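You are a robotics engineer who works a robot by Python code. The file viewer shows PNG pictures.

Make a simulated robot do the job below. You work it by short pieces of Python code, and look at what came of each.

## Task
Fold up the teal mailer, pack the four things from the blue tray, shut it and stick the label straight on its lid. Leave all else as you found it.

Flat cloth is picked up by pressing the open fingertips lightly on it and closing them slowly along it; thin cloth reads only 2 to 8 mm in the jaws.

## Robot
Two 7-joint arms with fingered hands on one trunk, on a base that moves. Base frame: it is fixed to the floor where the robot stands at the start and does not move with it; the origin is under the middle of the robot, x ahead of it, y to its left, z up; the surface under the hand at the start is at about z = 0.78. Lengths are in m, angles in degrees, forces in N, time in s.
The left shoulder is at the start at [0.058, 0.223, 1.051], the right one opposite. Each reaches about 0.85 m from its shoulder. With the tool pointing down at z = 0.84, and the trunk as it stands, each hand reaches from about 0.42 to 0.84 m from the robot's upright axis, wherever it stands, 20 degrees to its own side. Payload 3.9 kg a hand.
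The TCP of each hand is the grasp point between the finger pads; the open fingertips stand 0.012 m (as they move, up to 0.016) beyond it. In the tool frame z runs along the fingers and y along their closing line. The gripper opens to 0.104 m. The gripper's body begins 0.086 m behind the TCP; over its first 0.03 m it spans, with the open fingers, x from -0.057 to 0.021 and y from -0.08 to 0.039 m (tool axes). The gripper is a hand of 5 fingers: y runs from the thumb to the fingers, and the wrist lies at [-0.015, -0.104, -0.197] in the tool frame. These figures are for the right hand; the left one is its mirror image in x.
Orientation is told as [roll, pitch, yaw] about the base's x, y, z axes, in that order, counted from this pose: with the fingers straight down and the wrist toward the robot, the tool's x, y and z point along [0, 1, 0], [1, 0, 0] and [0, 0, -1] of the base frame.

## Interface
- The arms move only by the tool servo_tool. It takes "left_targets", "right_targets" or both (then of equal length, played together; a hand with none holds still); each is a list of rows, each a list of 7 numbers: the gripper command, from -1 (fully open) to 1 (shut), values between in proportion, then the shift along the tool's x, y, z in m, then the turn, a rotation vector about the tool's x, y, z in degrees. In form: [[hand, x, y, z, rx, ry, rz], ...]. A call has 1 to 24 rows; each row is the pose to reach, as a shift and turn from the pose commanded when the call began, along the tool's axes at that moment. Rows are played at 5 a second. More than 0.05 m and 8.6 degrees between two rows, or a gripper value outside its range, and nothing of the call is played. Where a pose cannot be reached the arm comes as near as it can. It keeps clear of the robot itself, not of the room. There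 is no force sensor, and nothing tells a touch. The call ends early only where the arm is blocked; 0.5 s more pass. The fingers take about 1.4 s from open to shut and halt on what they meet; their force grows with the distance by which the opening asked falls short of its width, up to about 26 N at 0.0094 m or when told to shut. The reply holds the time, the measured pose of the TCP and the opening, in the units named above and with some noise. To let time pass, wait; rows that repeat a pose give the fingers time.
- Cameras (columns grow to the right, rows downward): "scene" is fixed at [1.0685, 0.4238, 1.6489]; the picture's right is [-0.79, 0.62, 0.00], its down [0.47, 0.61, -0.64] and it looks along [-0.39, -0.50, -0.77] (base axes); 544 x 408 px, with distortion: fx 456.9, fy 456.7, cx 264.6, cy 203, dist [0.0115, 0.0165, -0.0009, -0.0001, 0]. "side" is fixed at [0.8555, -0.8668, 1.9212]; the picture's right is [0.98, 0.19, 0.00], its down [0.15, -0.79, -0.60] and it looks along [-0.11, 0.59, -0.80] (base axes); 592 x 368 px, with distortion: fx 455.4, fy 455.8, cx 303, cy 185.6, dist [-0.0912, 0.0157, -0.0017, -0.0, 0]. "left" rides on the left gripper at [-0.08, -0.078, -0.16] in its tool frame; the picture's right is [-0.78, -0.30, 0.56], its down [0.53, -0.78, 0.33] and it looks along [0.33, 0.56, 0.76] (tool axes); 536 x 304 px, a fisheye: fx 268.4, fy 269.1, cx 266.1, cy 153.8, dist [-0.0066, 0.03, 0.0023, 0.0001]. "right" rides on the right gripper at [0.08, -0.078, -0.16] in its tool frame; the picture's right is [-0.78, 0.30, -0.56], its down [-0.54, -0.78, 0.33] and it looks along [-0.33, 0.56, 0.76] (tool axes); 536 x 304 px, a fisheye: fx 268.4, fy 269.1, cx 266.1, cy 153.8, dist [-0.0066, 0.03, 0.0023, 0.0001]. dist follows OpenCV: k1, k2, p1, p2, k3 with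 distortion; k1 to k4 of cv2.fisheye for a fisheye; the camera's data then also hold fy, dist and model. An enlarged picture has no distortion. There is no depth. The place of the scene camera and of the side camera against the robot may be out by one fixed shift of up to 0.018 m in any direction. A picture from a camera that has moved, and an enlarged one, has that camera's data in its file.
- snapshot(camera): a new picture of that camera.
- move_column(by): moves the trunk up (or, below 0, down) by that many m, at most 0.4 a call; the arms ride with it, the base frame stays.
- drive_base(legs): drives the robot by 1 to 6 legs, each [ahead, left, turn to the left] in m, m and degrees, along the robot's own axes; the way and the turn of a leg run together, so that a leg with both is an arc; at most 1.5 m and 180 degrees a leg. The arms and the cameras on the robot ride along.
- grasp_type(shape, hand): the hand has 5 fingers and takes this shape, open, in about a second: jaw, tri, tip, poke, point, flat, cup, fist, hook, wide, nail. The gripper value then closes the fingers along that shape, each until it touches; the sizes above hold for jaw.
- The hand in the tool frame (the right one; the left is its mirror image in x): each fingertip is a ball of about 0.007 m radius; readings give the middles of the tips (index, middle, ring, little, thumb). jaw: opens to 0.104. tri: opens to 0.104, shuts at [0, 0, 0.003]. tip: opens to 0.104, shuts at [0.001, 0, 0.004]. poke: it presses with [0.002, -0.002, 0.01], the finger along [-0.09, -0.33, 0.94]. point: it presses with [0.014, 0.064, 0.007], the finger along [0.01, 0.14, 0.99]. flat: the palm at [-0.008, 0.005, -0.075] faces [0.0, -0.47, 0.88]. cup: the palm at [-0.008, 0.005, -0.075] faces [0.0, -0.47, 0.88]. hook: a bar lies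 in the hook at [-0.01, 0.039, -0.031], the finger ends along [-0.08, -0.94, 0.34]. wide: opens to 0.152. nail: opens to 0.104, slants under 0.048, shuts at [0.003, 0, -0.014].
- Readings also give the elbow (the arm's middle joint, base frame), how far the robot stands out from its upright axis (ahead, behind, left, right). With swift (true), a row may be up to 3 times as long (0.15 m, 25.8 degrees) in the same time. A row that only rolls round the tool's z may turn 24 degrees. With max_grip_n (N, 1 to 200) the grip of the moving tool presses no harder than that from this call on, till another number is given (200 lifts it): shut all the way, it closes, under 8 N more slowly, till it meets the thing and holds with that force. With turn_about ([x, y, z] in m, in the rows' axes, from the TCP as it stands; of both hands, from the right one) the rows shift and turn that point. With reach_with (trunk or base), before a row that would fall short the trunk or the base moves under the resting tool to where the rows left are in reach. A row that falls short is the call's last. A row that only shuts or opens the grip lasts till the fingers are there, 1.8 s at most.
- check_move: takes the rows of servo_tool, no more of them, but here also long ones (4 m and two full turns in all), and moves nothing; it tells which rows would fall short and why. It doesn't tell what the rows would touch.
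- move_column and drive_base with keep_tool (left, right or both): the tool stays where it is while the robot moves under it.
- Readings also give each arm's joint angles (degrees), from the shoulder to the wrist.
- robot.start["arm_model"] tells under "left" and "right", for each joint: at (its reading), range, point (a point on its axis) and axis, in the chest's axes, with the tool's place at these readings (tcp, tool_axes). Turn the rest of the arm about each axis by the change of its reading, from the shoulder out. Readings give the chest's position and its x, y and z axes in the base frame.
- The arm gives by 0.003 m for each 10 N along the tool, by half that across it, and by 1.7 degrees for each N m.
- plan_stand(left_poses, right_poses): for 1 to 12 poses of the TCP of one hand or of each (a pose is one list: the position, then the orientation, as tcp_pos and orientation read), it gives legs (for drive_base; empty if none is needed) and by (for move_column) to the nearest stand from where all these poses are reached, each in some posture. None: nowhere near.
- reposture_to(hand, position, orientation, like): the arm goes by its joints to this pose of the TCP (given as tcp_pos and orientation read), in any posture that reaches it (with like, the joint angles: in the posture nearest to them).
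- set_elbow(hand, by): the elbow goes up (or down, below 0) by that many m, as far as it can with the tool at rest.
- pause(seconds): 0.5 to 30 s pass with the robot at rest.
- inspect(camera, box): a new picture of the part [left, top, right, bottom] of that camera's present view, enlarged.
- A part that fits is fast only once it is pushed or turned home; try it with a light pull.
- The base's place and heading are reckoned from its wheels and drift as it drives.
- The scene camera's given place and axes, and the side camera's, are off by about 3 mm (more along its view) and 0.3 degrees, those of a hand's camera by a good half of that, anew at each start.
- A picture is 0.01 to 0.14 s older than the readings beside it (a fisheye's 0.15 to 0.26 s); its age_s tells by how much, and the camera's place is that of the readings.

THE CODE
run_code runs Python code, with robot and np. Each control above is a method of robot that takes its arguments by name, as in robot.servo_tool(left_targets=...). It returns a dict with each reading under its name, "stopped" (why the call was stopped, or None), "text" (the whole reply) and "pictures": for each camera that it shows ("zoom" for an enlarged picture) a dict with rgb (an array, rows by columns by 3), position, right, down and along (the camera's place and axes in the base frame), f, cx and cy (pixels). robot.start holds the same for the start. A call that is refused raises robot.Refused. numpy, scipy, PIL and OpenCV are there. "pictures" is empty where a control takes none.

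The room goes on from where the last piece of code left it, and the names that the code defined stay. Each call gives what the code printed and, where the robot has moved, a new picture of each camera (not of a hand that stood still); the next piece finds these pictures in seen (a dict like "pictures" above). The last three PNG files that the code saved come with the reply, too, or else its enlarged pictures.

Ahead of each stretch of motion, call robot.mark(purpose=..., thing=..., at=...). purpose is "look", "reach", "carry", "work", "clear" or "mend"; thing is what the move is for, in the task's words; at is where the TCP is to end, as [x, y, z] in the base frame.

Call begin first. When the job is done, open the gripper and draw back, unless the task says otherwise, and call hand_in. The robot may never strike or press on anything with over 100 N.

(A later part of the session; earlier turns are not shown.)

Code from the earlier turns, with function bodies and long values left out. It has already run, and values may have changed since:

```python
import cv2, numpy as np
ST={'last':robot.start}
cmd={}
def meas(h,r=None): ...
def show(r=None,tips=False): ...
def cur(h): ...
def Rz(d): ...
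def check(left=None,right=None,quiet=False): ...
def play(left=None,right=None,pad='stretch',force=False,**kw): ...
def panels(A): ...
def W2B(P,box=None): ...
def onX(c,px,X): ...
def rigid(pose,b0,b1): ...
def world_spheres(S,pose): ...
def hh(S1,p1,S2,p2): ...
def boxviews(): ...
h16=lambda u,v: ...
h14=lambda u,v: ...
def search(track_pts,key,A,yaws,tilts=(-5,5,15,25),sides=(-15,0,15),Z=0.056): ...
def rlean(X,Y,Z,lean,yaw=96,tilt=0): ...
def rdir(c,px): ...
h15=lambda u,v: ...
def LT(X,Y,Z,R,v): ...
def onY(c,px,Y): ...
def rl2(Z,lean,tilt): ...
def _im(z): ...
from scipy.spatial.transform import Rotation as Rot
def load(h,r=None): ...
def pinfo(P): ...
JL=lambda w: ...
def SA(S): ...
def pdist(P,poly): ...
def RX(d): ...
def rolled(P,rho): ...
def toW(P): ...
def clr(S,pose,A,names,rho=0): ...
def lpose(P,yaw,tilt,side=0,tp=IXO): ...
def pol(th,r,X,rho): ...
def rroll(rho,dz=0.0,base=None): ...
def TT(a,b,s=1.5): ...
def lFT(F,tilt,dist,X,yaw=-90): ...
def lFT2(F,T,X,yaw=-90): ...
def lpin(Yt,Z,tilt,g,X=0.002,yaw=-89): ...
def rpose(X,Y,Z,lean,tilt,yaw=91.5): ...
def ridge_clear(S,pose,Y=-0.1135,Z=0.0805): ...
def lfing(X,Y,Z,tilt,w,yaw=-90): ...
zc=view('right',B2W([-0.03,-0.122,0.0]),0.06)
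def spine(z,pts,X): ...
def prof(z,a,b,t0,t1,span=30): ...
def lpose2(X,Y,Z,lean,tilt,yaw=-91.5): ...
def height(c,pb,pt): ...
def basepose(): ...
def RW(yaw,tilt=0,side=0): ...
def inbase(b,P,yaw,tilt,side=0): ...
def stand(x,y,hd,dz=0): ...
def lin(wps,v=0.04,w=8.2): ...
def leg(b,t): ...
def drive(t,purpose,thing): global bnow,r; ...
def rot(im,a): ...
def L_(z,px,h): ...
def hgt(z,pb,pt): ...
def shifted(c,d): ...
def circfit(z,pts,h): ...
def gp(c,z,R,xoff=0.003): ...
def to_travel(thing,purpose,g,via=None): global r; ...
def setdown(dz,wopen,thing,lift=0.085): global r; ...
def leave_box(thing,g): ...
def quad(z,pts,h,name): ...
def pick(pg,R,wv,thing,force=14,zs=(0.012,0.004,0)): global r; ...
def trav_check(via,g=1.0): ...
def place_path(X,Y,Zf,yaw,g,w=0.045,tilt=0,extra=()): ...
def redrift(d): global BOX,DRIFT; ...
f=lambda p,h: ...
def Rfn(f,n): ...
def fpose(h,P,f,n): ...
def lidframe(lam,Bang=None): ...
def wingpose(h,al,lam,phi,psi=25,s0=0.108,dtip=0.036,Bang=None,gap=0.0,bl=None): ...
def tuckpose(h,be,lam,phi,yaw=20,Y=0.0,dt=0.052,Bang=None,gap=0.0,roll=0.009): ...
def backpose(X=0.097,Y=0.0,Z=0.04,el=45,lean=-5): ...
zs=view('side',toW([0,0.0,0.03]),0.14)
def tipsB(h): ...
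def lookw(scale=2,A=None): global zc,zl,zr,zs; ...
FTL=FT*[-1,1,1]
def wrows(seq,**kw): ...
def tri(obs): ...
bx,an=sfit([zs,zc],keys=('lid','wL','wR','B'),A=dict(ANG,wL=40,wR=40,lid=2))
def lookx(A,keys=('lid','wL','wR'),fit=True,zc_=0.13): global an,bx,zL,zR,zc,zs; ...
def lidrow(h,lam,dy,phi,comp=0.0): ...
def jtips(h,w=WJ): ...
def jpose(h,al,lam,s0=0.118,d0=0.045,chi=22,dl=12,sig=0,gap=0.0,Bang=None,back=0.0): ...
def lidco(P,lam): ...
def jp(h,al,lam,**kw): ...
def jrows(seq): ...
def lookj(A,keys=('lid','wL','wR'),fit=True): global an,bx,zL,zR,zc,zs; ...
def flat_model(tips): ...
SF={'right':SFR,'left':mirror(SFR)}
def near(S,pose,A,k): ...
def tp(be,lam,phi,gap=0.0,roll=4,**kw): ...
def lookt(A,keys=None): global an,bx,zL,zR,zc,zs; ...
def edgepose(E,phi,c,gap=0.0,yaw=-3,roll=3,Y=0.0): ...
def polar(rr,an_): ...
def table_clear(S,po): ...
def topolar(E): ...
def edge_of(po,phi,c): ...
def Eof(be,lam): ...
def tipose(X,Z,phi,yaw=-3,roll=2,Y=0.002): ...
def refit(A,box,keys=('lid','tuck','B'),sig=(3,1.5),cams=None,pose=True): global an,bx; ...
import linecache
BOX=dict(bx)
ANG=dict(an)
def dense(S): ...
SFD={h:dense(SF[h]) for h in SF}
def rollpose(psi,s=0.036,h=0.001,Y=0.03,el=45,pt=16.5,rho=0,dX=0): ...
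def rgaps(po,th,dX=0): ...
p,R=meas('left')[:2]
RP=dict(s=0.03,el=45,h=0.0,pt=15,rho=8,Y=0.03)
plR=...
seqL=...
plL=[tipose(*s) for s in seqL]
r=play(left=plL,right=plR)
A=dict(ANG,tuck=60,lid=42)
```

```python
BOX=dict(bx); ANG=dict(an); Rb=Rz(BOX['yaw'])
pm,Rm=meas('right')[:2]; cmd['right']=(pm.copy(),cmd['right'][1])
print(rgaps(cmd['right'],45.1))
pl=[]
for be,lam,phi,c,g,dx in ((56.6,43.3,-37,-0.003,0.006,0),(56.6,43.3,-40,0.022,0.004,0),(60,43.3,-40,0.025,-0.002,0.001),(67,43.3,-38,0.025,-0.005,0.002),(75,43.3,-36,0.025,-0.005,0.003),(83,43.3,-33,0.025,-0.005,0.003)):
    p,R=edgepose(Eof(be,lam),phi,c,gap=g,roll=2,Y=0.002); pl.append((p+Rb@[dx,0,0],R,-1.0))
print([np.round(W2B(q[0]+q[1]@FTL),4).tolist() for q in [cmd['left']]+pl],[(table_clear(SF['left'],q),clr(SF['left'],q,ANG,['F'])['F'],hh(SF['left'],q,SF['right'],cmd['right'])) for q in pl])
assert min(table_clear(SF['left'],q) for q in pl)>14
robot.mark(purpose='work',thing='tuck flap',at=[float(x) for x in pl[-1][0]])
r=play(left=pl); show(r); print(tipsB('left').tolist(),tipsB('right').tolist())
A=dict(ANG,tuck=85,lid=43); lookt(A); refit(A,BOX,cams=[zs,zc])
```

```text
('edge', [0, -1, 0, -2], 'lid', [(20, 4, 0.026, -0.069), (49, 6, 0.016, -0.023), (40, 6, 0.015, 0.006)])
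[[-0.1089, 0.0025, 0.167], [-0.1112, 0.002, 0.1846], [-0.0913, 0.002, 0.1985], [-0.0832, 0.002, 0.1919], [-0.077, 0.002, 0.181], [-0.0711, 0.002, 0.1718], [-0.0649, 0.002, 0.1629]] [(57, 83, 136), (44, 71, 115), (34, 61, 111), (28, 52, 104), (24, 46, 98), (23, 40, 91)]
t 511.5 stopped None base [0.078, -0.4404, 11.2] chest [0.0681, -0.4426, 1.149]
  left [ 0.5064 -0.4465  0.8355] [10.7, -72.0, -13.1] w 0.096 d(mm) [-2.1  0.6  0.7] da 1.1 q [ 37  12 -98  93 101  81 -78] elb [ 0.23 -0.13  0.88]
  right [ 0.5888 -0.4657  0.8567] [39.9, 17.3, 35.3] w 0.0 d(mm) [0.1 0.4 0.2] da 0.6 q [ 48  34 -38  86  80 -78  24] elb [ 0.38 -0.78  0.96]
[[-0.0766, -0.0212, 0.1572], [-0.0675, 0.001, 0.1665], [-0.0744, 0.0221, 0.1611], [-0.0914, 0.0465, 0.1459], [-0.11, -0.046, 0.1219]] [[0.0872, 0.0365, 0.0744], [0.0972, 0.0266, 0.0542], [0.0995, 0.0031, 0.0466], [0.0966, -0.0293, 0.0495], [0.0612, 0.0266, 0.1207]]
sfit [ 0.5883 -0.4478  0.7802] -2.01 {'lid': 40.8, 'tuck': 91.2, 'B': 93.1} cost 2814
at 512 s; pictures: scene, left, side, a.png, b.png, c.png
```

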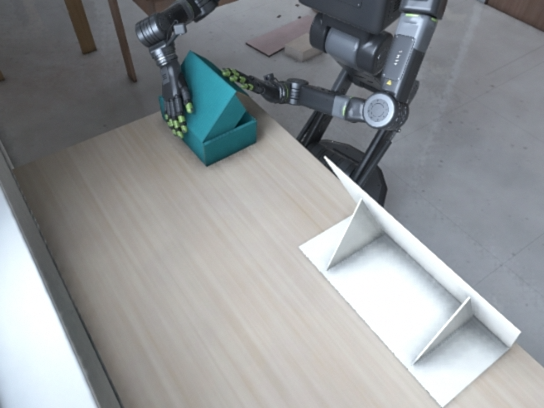

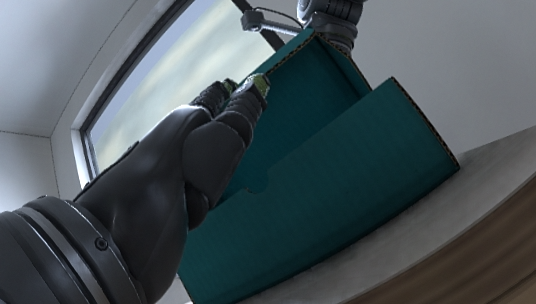

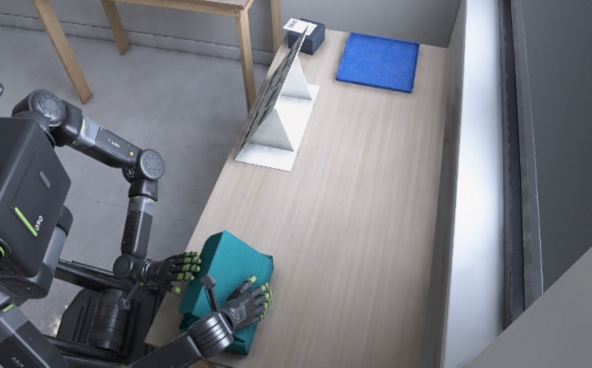

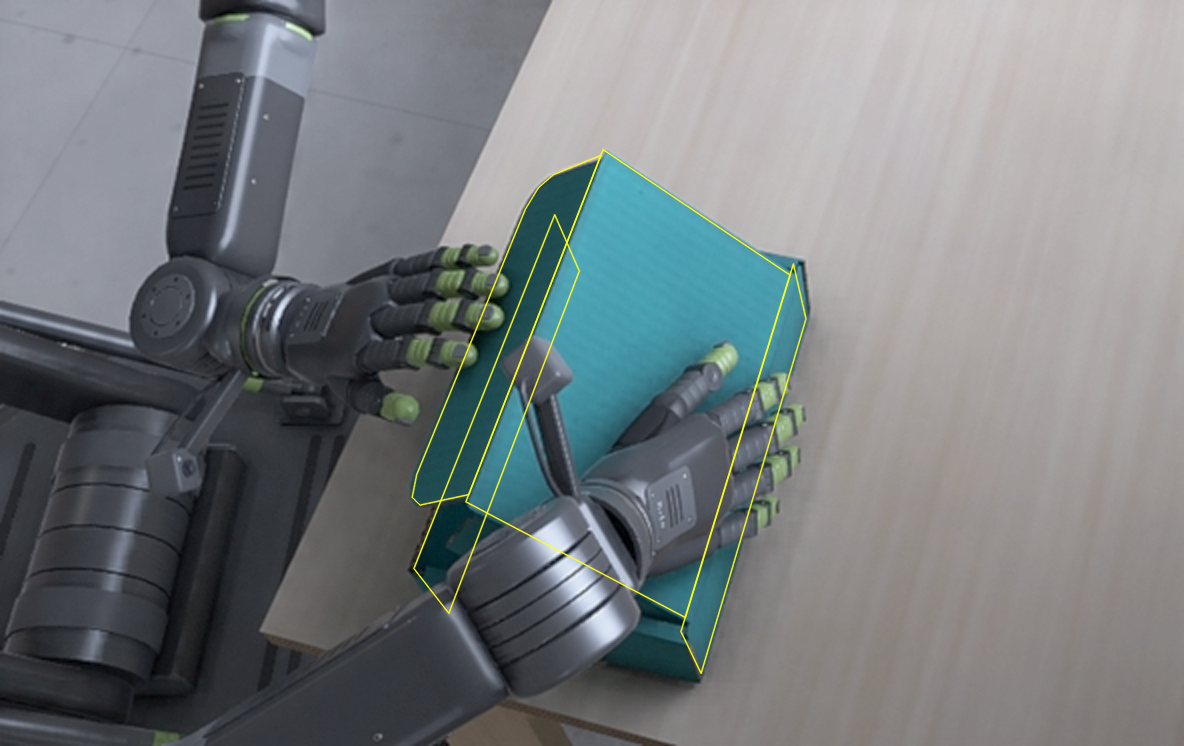

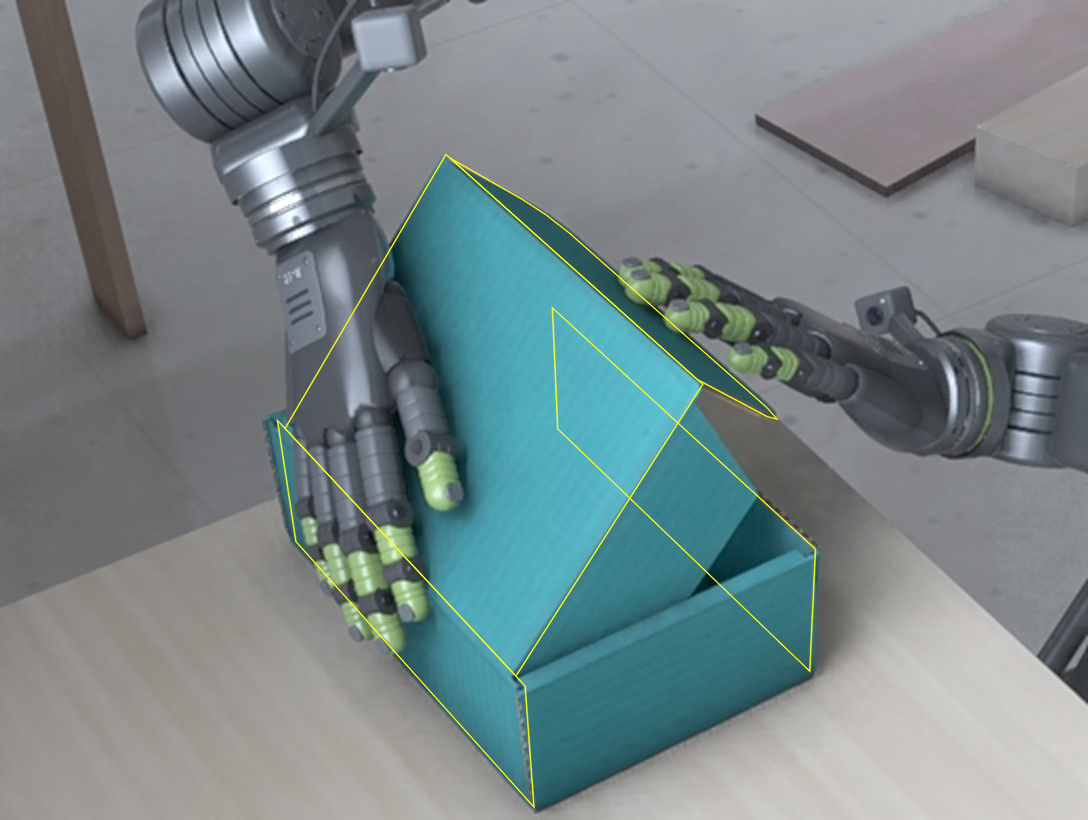

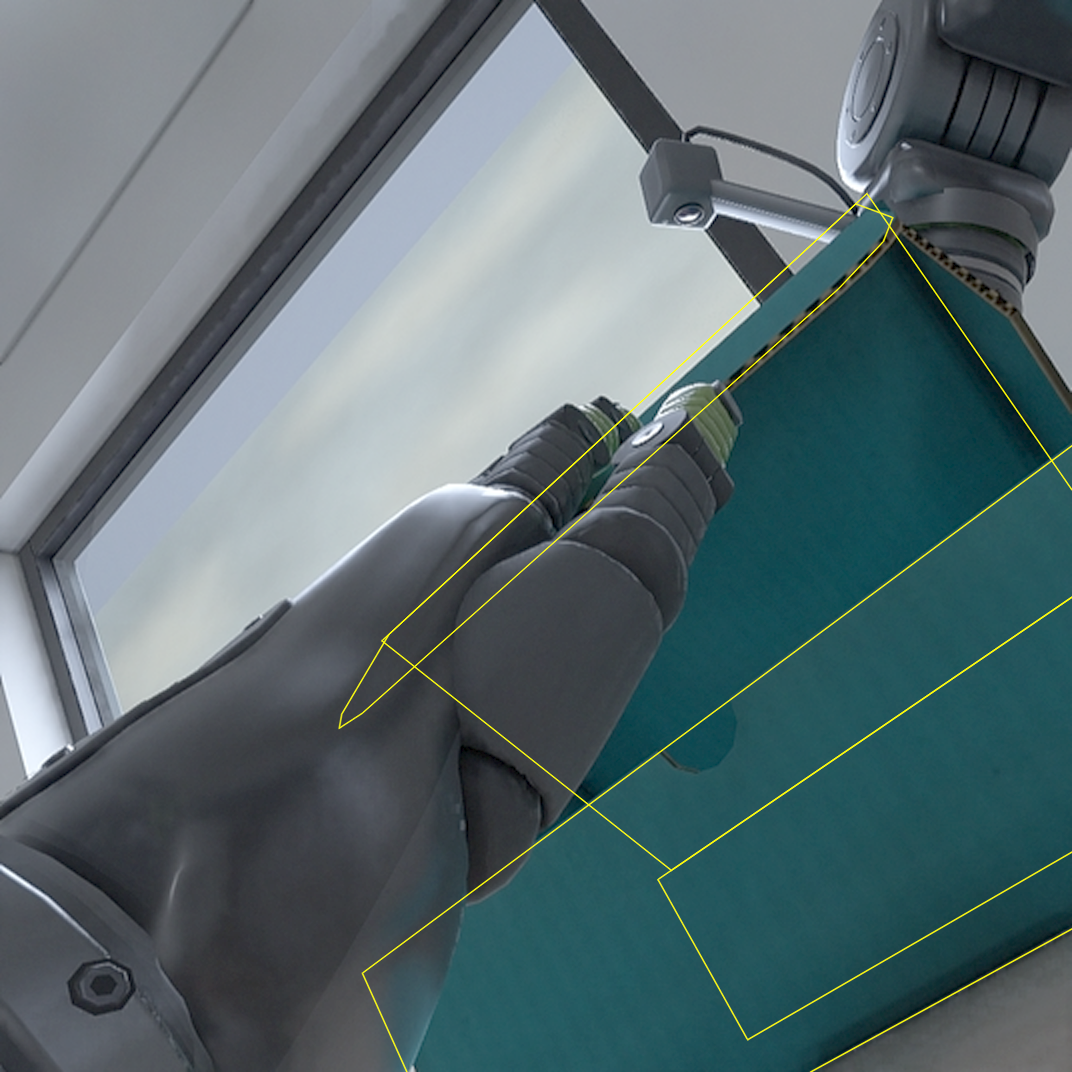

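```python
BOX=dict(bx); ANG=dict(an); ANG.update(B=92.3,lid=41.6); Rb=Rz(BOX['yaw'])
def rothinge(po,dth):
    # turn a pose about the lid's hinge; dth>0 closes
    H=toW(lidframe(0)[0]); Q=Rot.from_rotvec(Rz(BOX['yaw'])@np.array([0,-1.,0])*np.radians(dth)).as_matrix()
    return (H+Q@(po[0]-H),Q@po[1],-1.0)
R0=cur('right')
plL=[tp(be,lam,phi,gap=g,dt=0.046,yaw=-3,roll=2,Y=0.002)+(-1.0,) for be,lam,phi,g in ((95,41.6,-26,-0.004),(100,41.8,-18,-0.004),(105,42.2,-10,-0.004),(109,43,-3,-0.003))]
plR=[rothinge(R0,d) for d in (1,2.5,4,6)]
for d,ang,phi,rr in ((8.5,28.5,2,0.1535),(11,26.2,5,0.153),(14,23.6,7,0.1525)):
    P=polar(rr,ang); plL.append(tipose(P[0],P[2],phi)); plR.append(rothinge(R0,d))
print([topolar(W2B(q[0]+q[1]@FTL)) for q in [cmd['left']]+plL])
print([(table_clear(SF['left'],q),clr(SF['left'],q,ANG,['F'])['F'],hh(SF['left'],q,SF['right'],p)) for q,p in zip(plL,plR)])
print(rgaps(plR[-1],38))
robot.mark(purpose='work',thing='mailer lid',at=[float(x) for x in plL[-1][0]])
r=play(left=plL,right=plR); show(r); print(tipsB('left').tolist(),tipsB('right').tolist())
A=dict(ANG,tuck=110,lid=50); lookt(A); refit(A,BOX); print(topolar(tipsB('left')[1]))
```

```text
[(0.1655, 30.9), (0.162, 30.8), (0.1582, 31.0), (0.1547, 31.2), (0.1532, 31.0), (0.1535, 28.5), (0.153, 26.2), (0.1525, 23.6)]
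[(43, 45, 87), (67, 50, 82), (90, 56, 78), (107, 60, 75), (116, 58, 75), (119, 54, 74), (119, 49, 73)]
('edge', [0, -1, 0, -2], 'lid', [(16, -1, 0.094, -0.066), (82, -1, 0.091, -0.06), (29, -1, 0.102, -0.107)])
t 513.5 stopped None base [0.078, -0.4404, 11.2] chest [0.068, -0.4425, 1.1494]
Traceback (most recent call last):
  File "code326", line 15, in <module>
    r=play(left=plL,right=plR); show(r); print(tipsB('left').tolist(),tipsB('right').tolist())
                                ~~~~^^^
  File "code11", line 20, in show
    p,R=meas(h,r); d=p-cmd[h][0]
        ~~~~^^^^^
  File "code11", line 9, in meas
    r=r or ST['last']; return np.array(r[h+'_tcp_pos'],float), ori2R(r[h+'_orientation'])
                                                               ~~~~~^^^^^^^^^^^^^^^^^^^^^
  File "code9", line 4, in ori2R
    def ori2R(o): return Rot.from_euler('xyz',o,degrees=True).as_matrix()@R0
                         ~~~~~~~~~~~~~~~~~~~~~~~~~~~~~~~~~~~~~~~~~~~~~~~~^~~
ValueError: setting an array element with a sequence. The requested array has an inhomogeneous shape after 1 dimensions. The detected shape was (3,) + inhomogeneous part.
at 513 s; pictures: scene, right, left, side
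```

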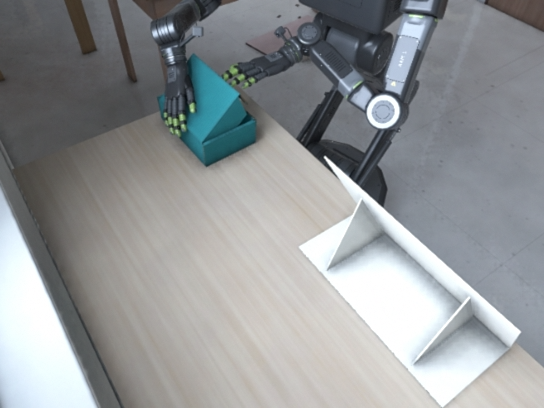

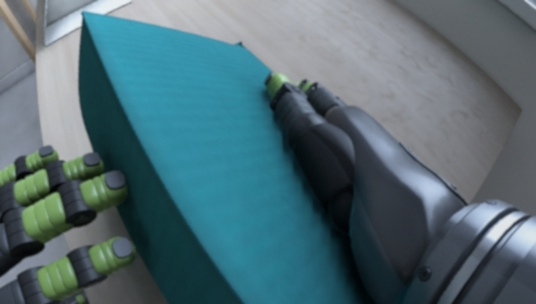

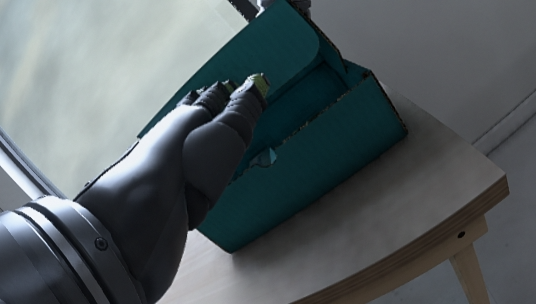

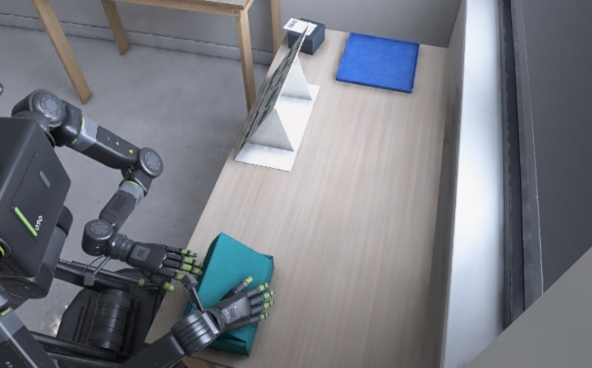

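```python
RR0=R0; R0=np.array([[0,1.,0],[1,0,0],[0,0,-1]]).T
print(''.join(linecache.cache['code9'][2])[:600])
show(); print(tipsB('left').tolist(),tipsB('right').tolist())
A=dict(ANG,tuck=110,lid=50); lookt(A); refit(A,BOX); print(topolar(tipsB('left')[1]))
```

```text
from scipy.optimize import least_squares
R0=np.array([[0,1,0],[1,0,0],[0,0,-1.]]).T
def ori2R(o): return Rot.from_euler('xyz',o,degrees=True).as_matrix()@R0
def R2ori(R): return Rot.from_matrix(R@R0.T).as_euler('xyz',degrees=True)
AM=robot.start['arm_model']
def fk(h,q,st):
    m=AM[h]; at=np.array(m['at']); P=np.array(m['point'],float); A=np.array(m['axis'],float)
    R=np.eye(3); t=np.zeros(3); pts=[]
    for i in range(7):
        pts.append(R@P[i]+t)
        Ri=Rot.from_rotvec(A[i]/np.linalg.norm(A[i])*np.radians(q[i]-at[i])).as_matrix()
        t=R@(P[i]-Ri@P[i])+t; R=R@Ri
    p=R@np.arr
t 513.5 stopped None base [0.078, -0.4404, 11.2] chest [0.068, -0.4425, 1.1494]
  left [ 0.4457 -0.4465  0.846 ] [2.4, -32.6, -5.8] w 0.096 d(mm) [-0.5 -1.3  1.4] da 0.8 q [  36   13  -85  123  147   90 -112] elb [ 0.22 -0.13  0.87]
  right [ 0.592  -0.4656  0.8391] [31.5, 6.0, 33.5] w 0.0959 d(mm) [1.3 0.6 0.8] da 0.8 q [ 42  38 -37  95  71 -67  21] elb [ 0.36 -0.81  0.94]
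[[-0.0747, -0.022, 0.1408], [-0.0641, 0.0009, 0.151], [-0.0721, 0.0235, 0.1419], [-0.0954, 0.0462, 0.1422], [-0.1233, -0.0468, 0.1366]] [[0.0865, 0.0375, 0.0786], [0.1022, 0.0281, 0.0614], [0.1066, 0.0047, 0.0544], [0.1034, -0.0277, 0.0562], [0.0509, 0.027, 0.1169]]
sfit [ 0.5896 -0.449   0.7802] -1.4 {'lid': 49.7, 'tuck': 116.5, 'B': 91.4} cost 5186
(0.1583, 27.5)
at 514 s; pictures: a.png, b.png, c.png
```

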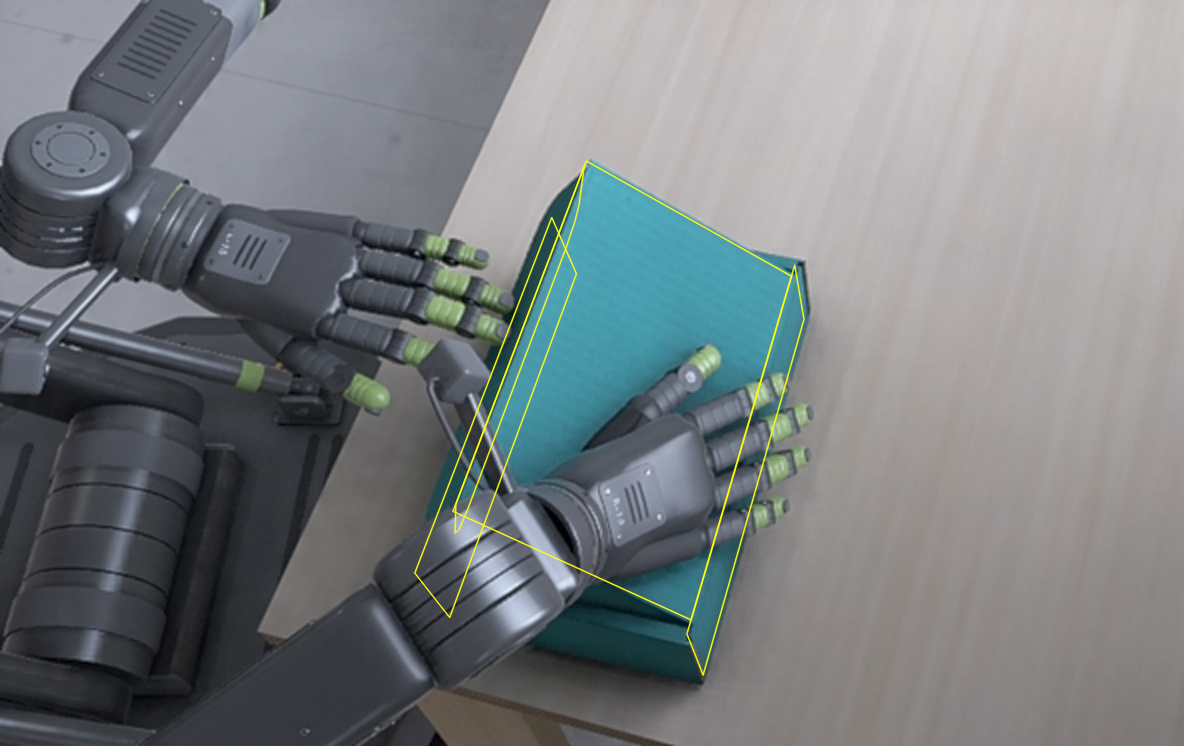

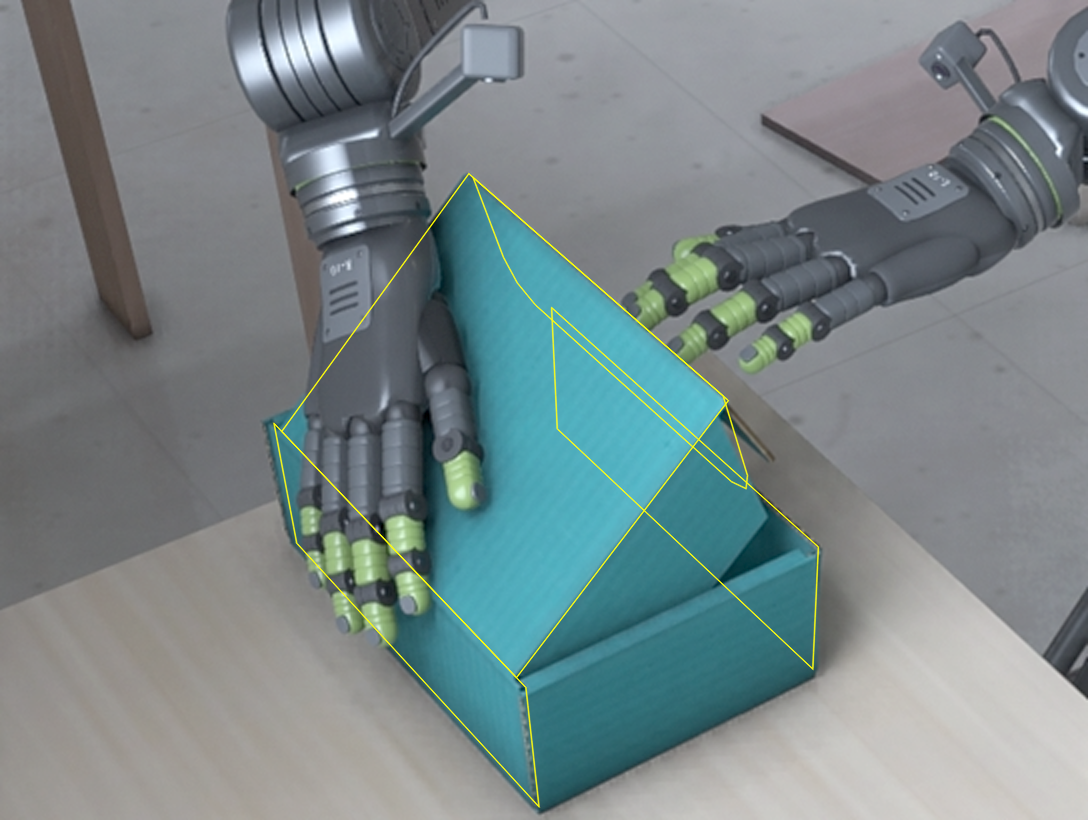

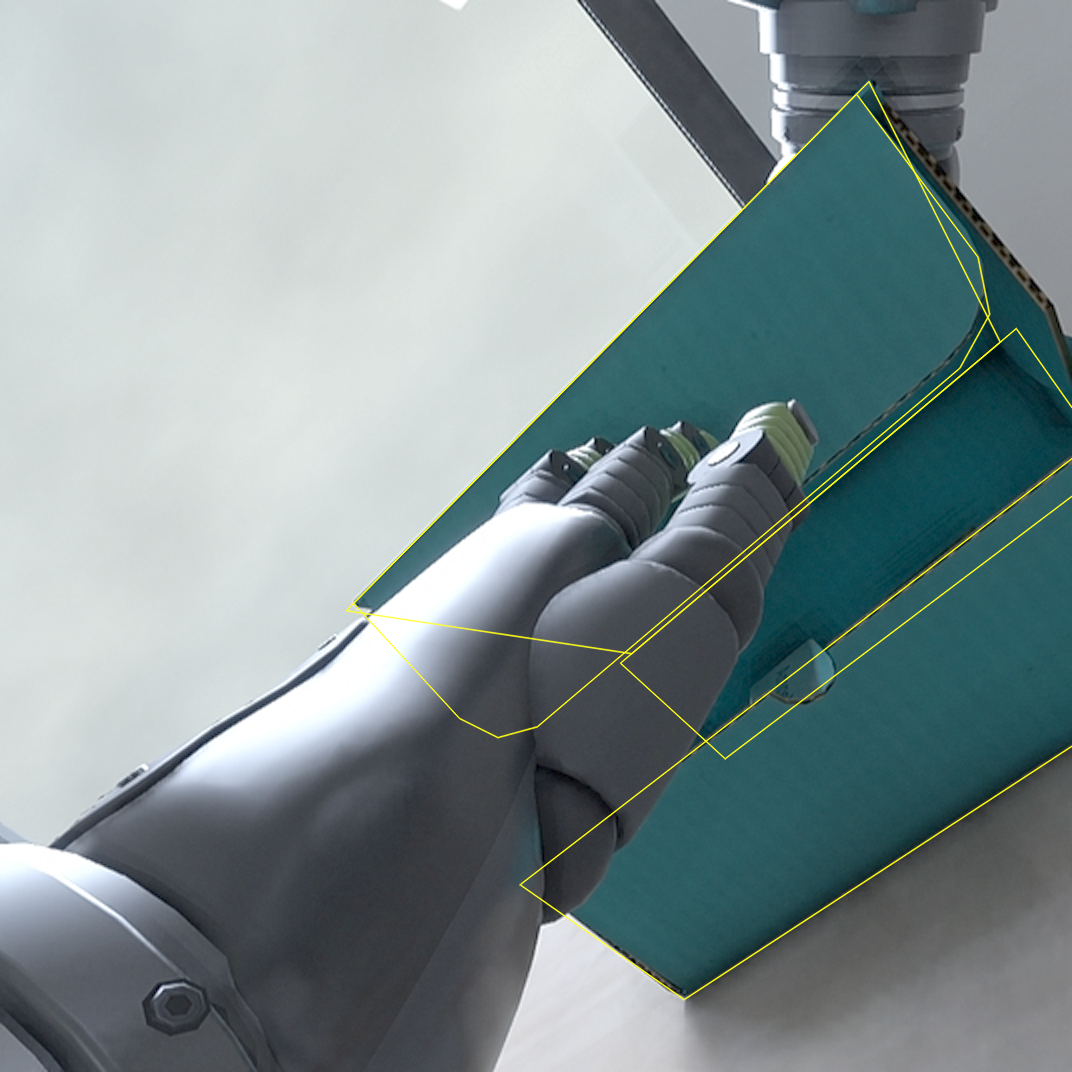

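```python
A=dict(ANG,tuck=98,lid=49.5,B=91.4); refit(A,BOX,cams=[zs,zc],sig=(2,1.2))
b0=dict(BOX); BOX=dict(bx); ANG=dict(an); Rb=Rz(BOX['yaw'])
print(tipsB('left').tolist(),topolar(tipsB('left')[1]),topolar(W2B(cmd['left'][0]+cmd['left'][1]@FTL)),topolar(panels(ANG)['tuck'][3]),rgaps(meas('right')[:2],180-ANG['B']-ANG['lid']))
```

```text
sfit [ 0.59   -0.4489  0.7802] -1.81 {'lid': 49.0, 'tuck': 99.7, 'B': 91.5} cost 3107
[[-0.0765, -0.0208, 0.1408], [-0.0659, 0.0021, 0.151], [-0.0737, 0.0248, 0.1419], [-0.0969, 0.0476, 0.1422], [-0.1251, -0.0454, 0.1366]] (0.1608, 27.0) (0.155, 23.2) (0.1586, 14.2) ('edge', [-1, -2, -1, -3], 'lid', [(16, -4, 0.096, -0.064), (82, -4, 0.093, -0.058), (29, -3, 0.105, -0.105)])
at 514 s; pictures: a.png, b.png, c.png
```

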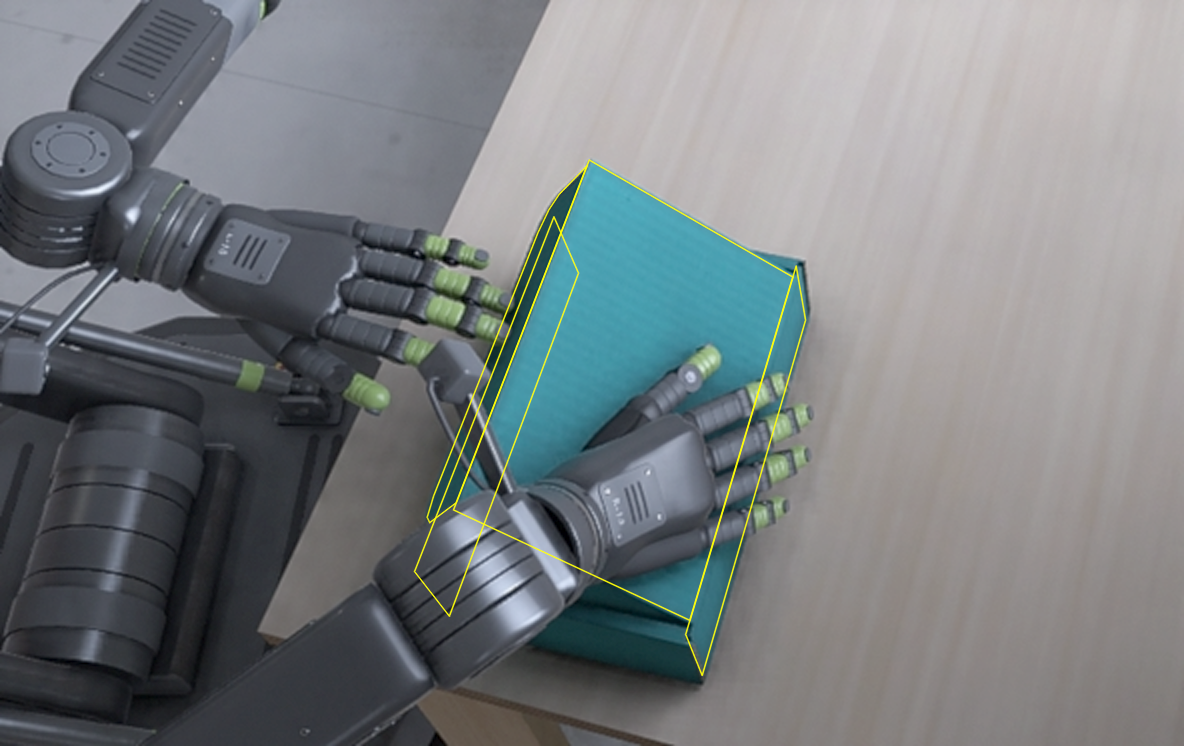

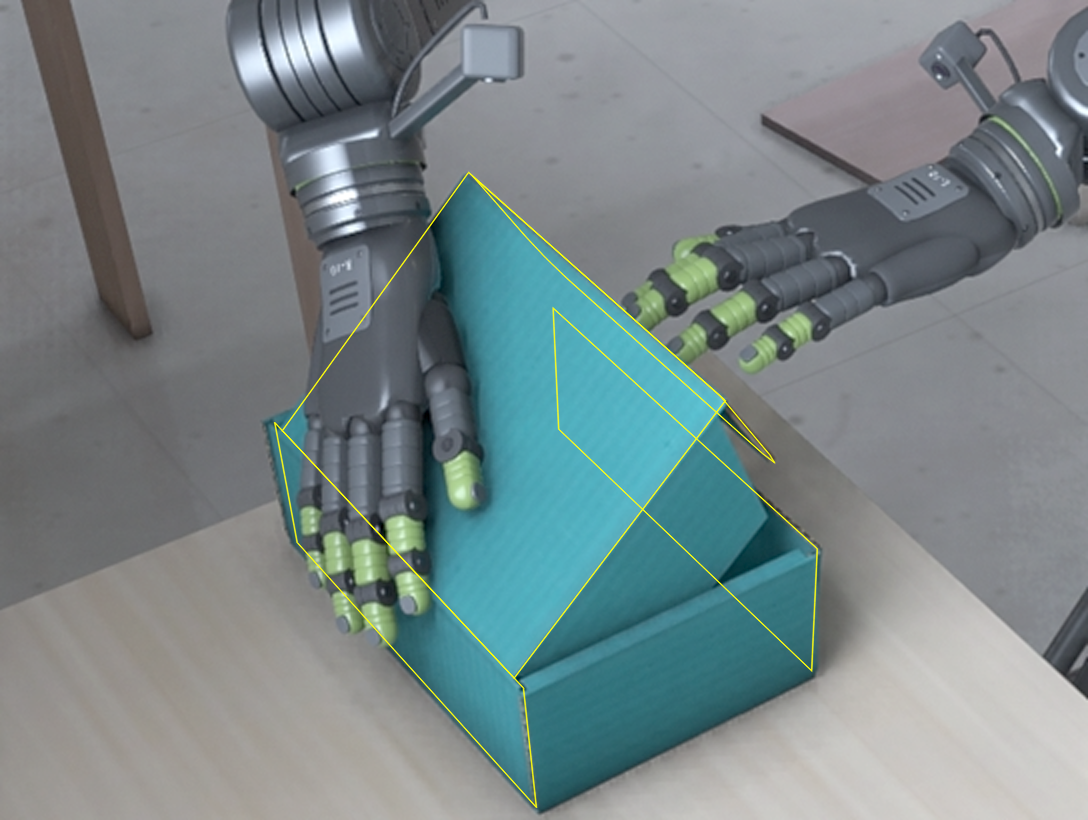

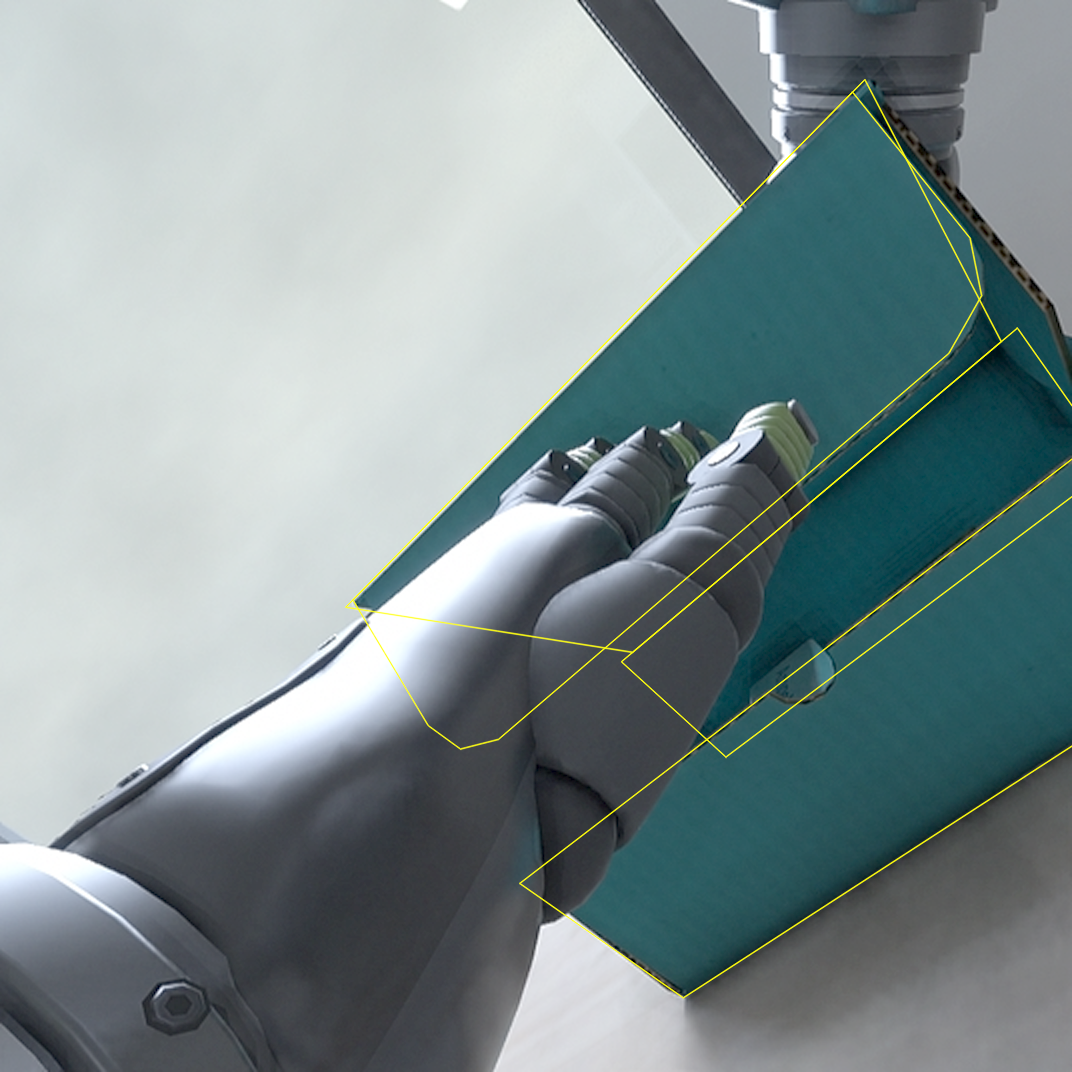

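```python
RR0=cur('right'); plL=[]; plR=[]
for d,ang,phi,rr in ((3,21.6,8,0.1535),(6,19.6,9,0.152),(9,17.3,10,0.151)):
    P=polar(rr,ang); plL.append(tipose(P[0],P[2],phi)); plR.append(rothinge(RR0,d))
print([(table_clear(SF['left'],q),clr(SF['left'],q,ANG,['F'])['F'],hh(SF['left'],q,SF['right'],p)) for q,p in zip(plL,plR)])
robot.mark(purpose='work',thing='mailer lid',at=[float(x) for x in plL[-1][0]])
r=play(left=plL,right=plR); show(r); print(tipsB('left').tolist(),tipsB('right').tolist())
A=dict(ANG,tuck=108,lid=58); lookt(A); refit(A,BOX,cams=[zs,zc],sig=(2,1.2)); print(topolar(tipsB('left')[1]),topolar(panels(an)['tuck'][3]),rgaps(meas('right')[:2],180-an['B']-an['lid']))
```

```text
[(116, 46, 70), (113, 41, 68), (109, 36, 66)]
t 514.9 stopped None base [0.078, -0.4404, 11.2] chest [0.0661, -0.4435, 1.149]
  left [ 0.4384 -0.4472  0.8335] [2.0, -30.0, -5.1] w 0.096 d(mm) [-2.4 -0.7  0.8] da 1.1 q [  34   12  -85  122  148   91 -112] elb [ 0.22 -0.13  0.87]
  right [ 0.5939 -0.4651  0.8285] [26.5, -1.3, 33.4] w 0.0959 d(mm) [-0.4  1.2  1.9] da 0.8 q [ 38  39 -37  99  65 -60  20] elb [ 0.34 -0.81  0.94]
[[-0.0804, -0.0209, 0.1251], [-0.068, 0.0022, 0.1253], [-0.0779, 0.0247, 0.1261], [-0.1013, 0.0473, 0.1274], [-0.129, -0.0459, 0.1233]] [[0.0831, 0.0389, 0.0806], [0.1012, 0.0295, 0.0659], [0.1067, 0.0061, 0.0597], [0.1032, -0.0263, 0.0608], [0.042, 0.0284, 0.1129]]
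sfit [ 0.5903 -0.449   0.7802] -1.61 {'lid': 57.5, 'tuck': 114.0, 'B': 91.5} cost 3102
(0.1529, 18.1) (0.1417, 4.7) ('edge', [-2, -2, -2, -4], 'lid', [(16, -5, 0.098, -0.064), (82, -4, 0.095, -0.058), (29, -4, 0.106, -0.105)])
at 515 s; pictures: scene, right, left, side, a.png, b.png, c.png
```

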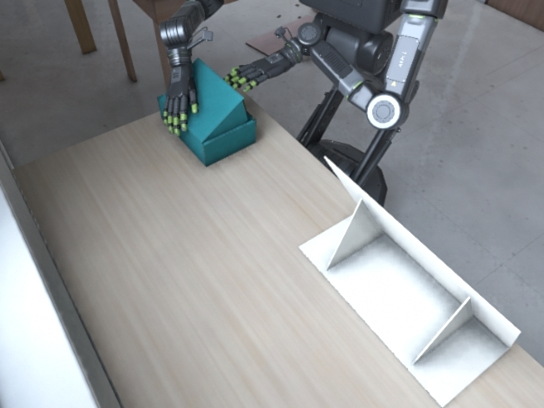

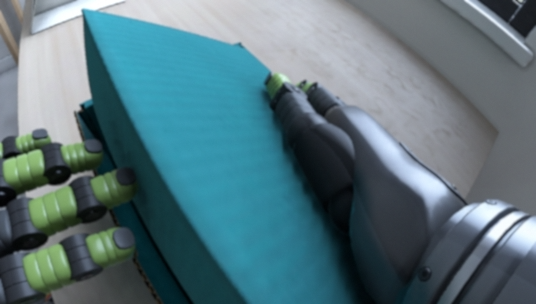

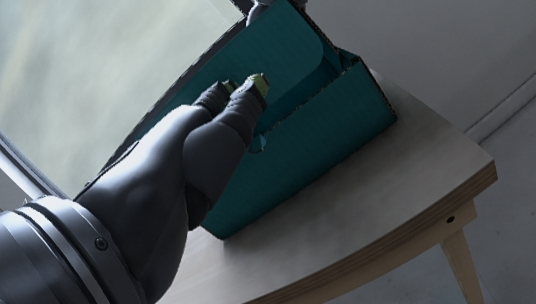

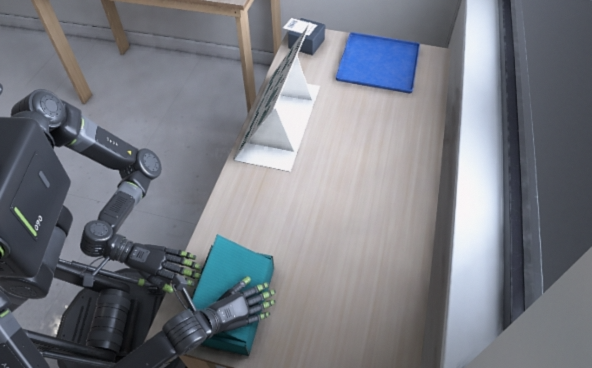

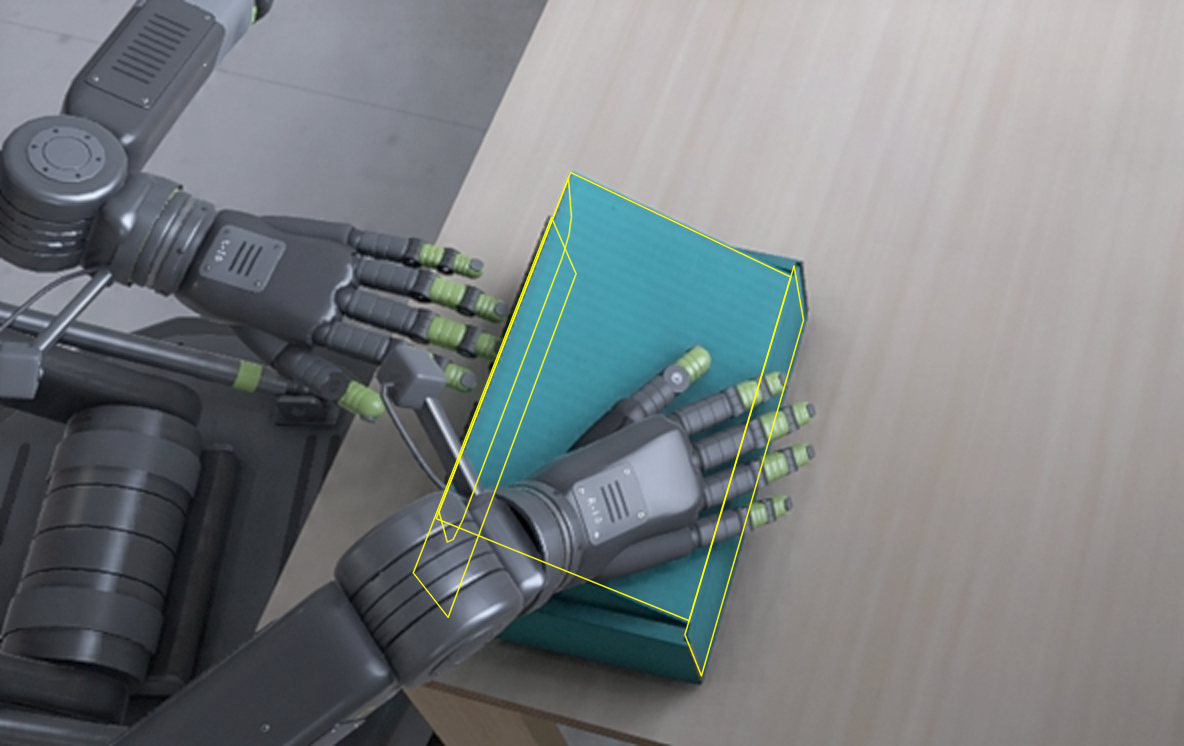

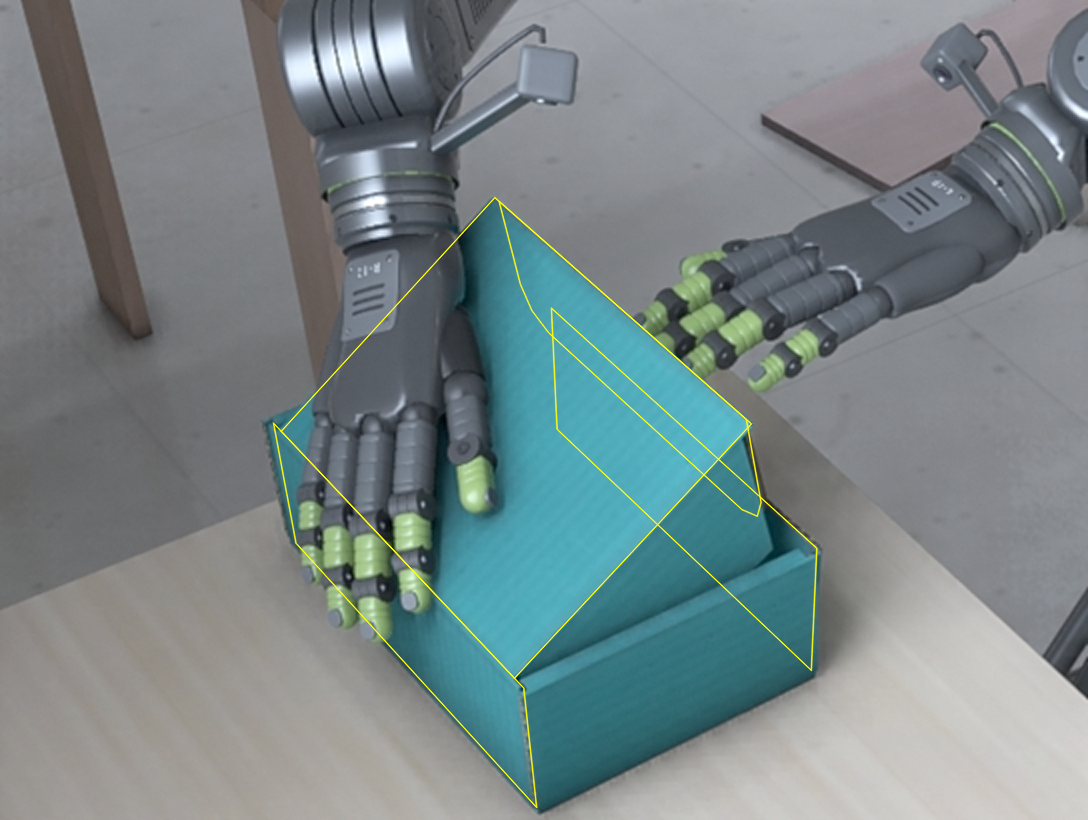

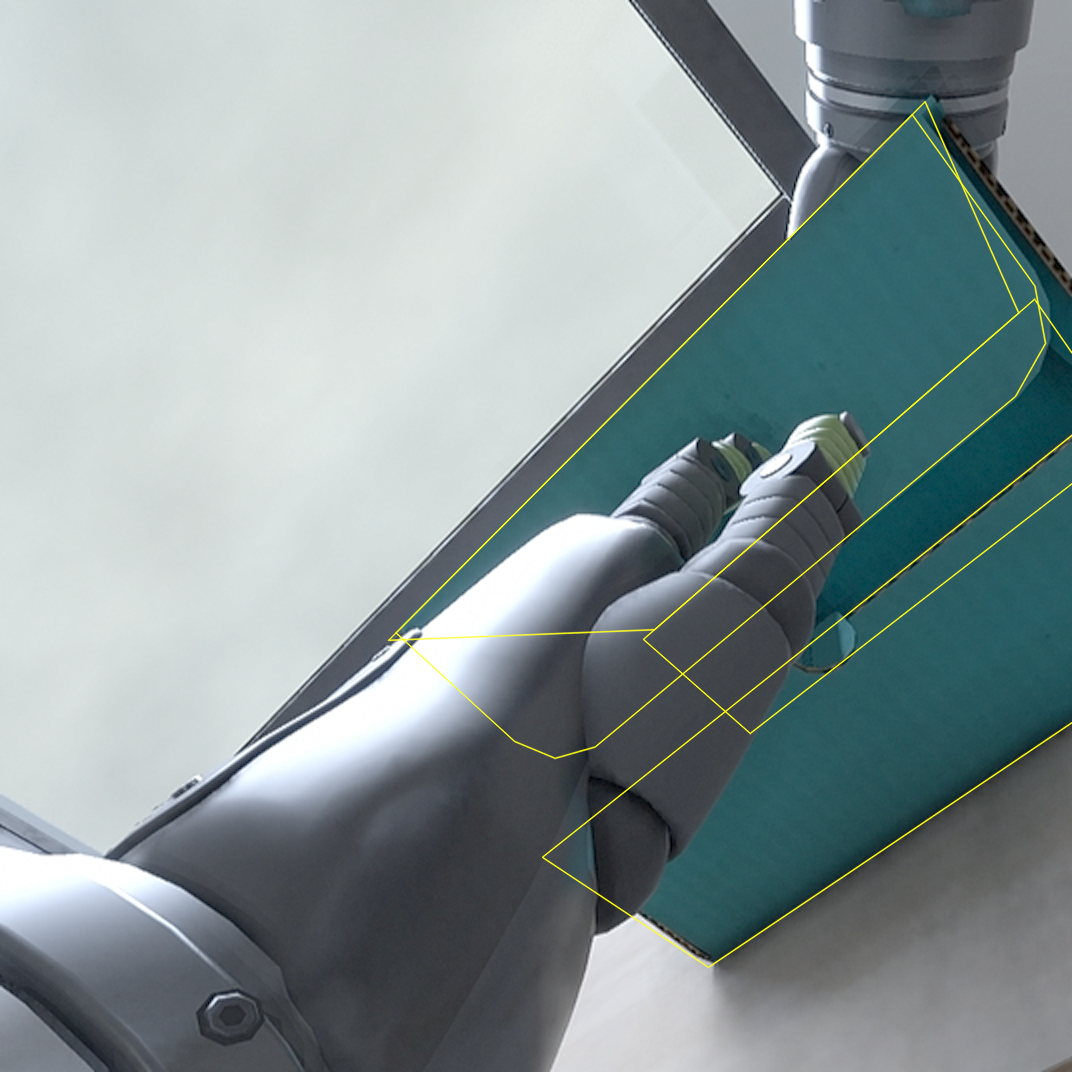

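```python
BOX=dict(bx); ANG=dict(an); Rb=Rz(BOX['yaw'])
RR0=cur('right'); plL=[]; plR=[]
for d,ang,phi,rr in ((3,14.8,10.5,0.1512),(6,12.0,11,0.1515),(9,9.3,12,0.152)):
    P=polar(rr,ang); plL.append(tipose(P[0],P[2],phi)); plR.append(rothinge(RR0,d))
print([(table_clear(SF['left'],q),clr(SF['left'],q,ANG,['F'])['F'],hh(SF['left'],q,SF['right'],p)) for q,p in zip(plL,plR)])
robot.mark(purpose='work',thing='mailer lid',at=[float(x) for x in plL[-1][0]])
r=play(left=plL,right=plR); show(r); print(tipsB('left').tolist(),tipsB('right').tolist()); load('right')
A=dict(ANG,tuck=112,lid=66); lookt(A); refit(A,BOX,cams=[zs,zc],sig=(2,1.2)); print(topolar(tipsB('left')[1]),topolar(panels(an)['tuck'][3]),rgaps(meas('right')[:2],180-an['B']-an['lid']))
```

```text
[(104, 31, 65), (98, 24, 65), (93, 17, 65)]
t 516.1 stopped None base [0.078, -0.4404, 11.2] chest [0.0662, -0.4435, 1.1489]
  left [ 0.4306 -0.4498  0.8169] [1.6, -27.6, -5.0] w 0.096 d(mm) [-2.4 -2.8  1.6] da 0.7 q [  33   13  -85  121  149   90 -112] elb [ 0.21 -0.13  0.87]
  right [ 0.5995 -0.4674  0.82  ] [21.5, -8.6, 33.9] w 0.0 d(mm) [-0.2 -1.   4.5] da 0.8 q [ 34  40 -37 102  57 -53  18] elb [ 0.33 -0.82  0.93]
[[-0.0857, -0.0231, 0.1055], [-0.0755, 0.0004, 0.1039], [-0.083, 0.0224, 0.1062], [-0.1062, 0.0451, 0.1084], [-0.1344, -0.0479, 0.1058]] [[0.083, 0.0366, 0.0839], [0.1031, 0.0272, 0.0723], [0.1094, 0.0038, 0.0668], [0.1057, -0.0286, 0.0673], [0.0369, 0.0249, 0.1082]]
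right F(box) [-2.3 -0.8 16.1] rot dev(box) [-0.11 -0.    0.84] M [-0.06 -0.    0.49] tcp box [ 0.0097 -0.0181  0.0425]
sfit [ 0.5907 -0.449   0.7802] -1.52 {'lid': 65.9, 'tuck': 115.3, 'B': 91.9} cost 3113
(0.155, 9.7) (0.1407, -4.1) ('edge', [1, 0, 1, -2], 'lid', [(16, -3, 0.098, -0.066), (29, -2, 0.107, -0.107), (82, -2, 0.095, -0.06)])
at 516 s; pictures: scene, right, left, side, a.png, b.png, c.png
```

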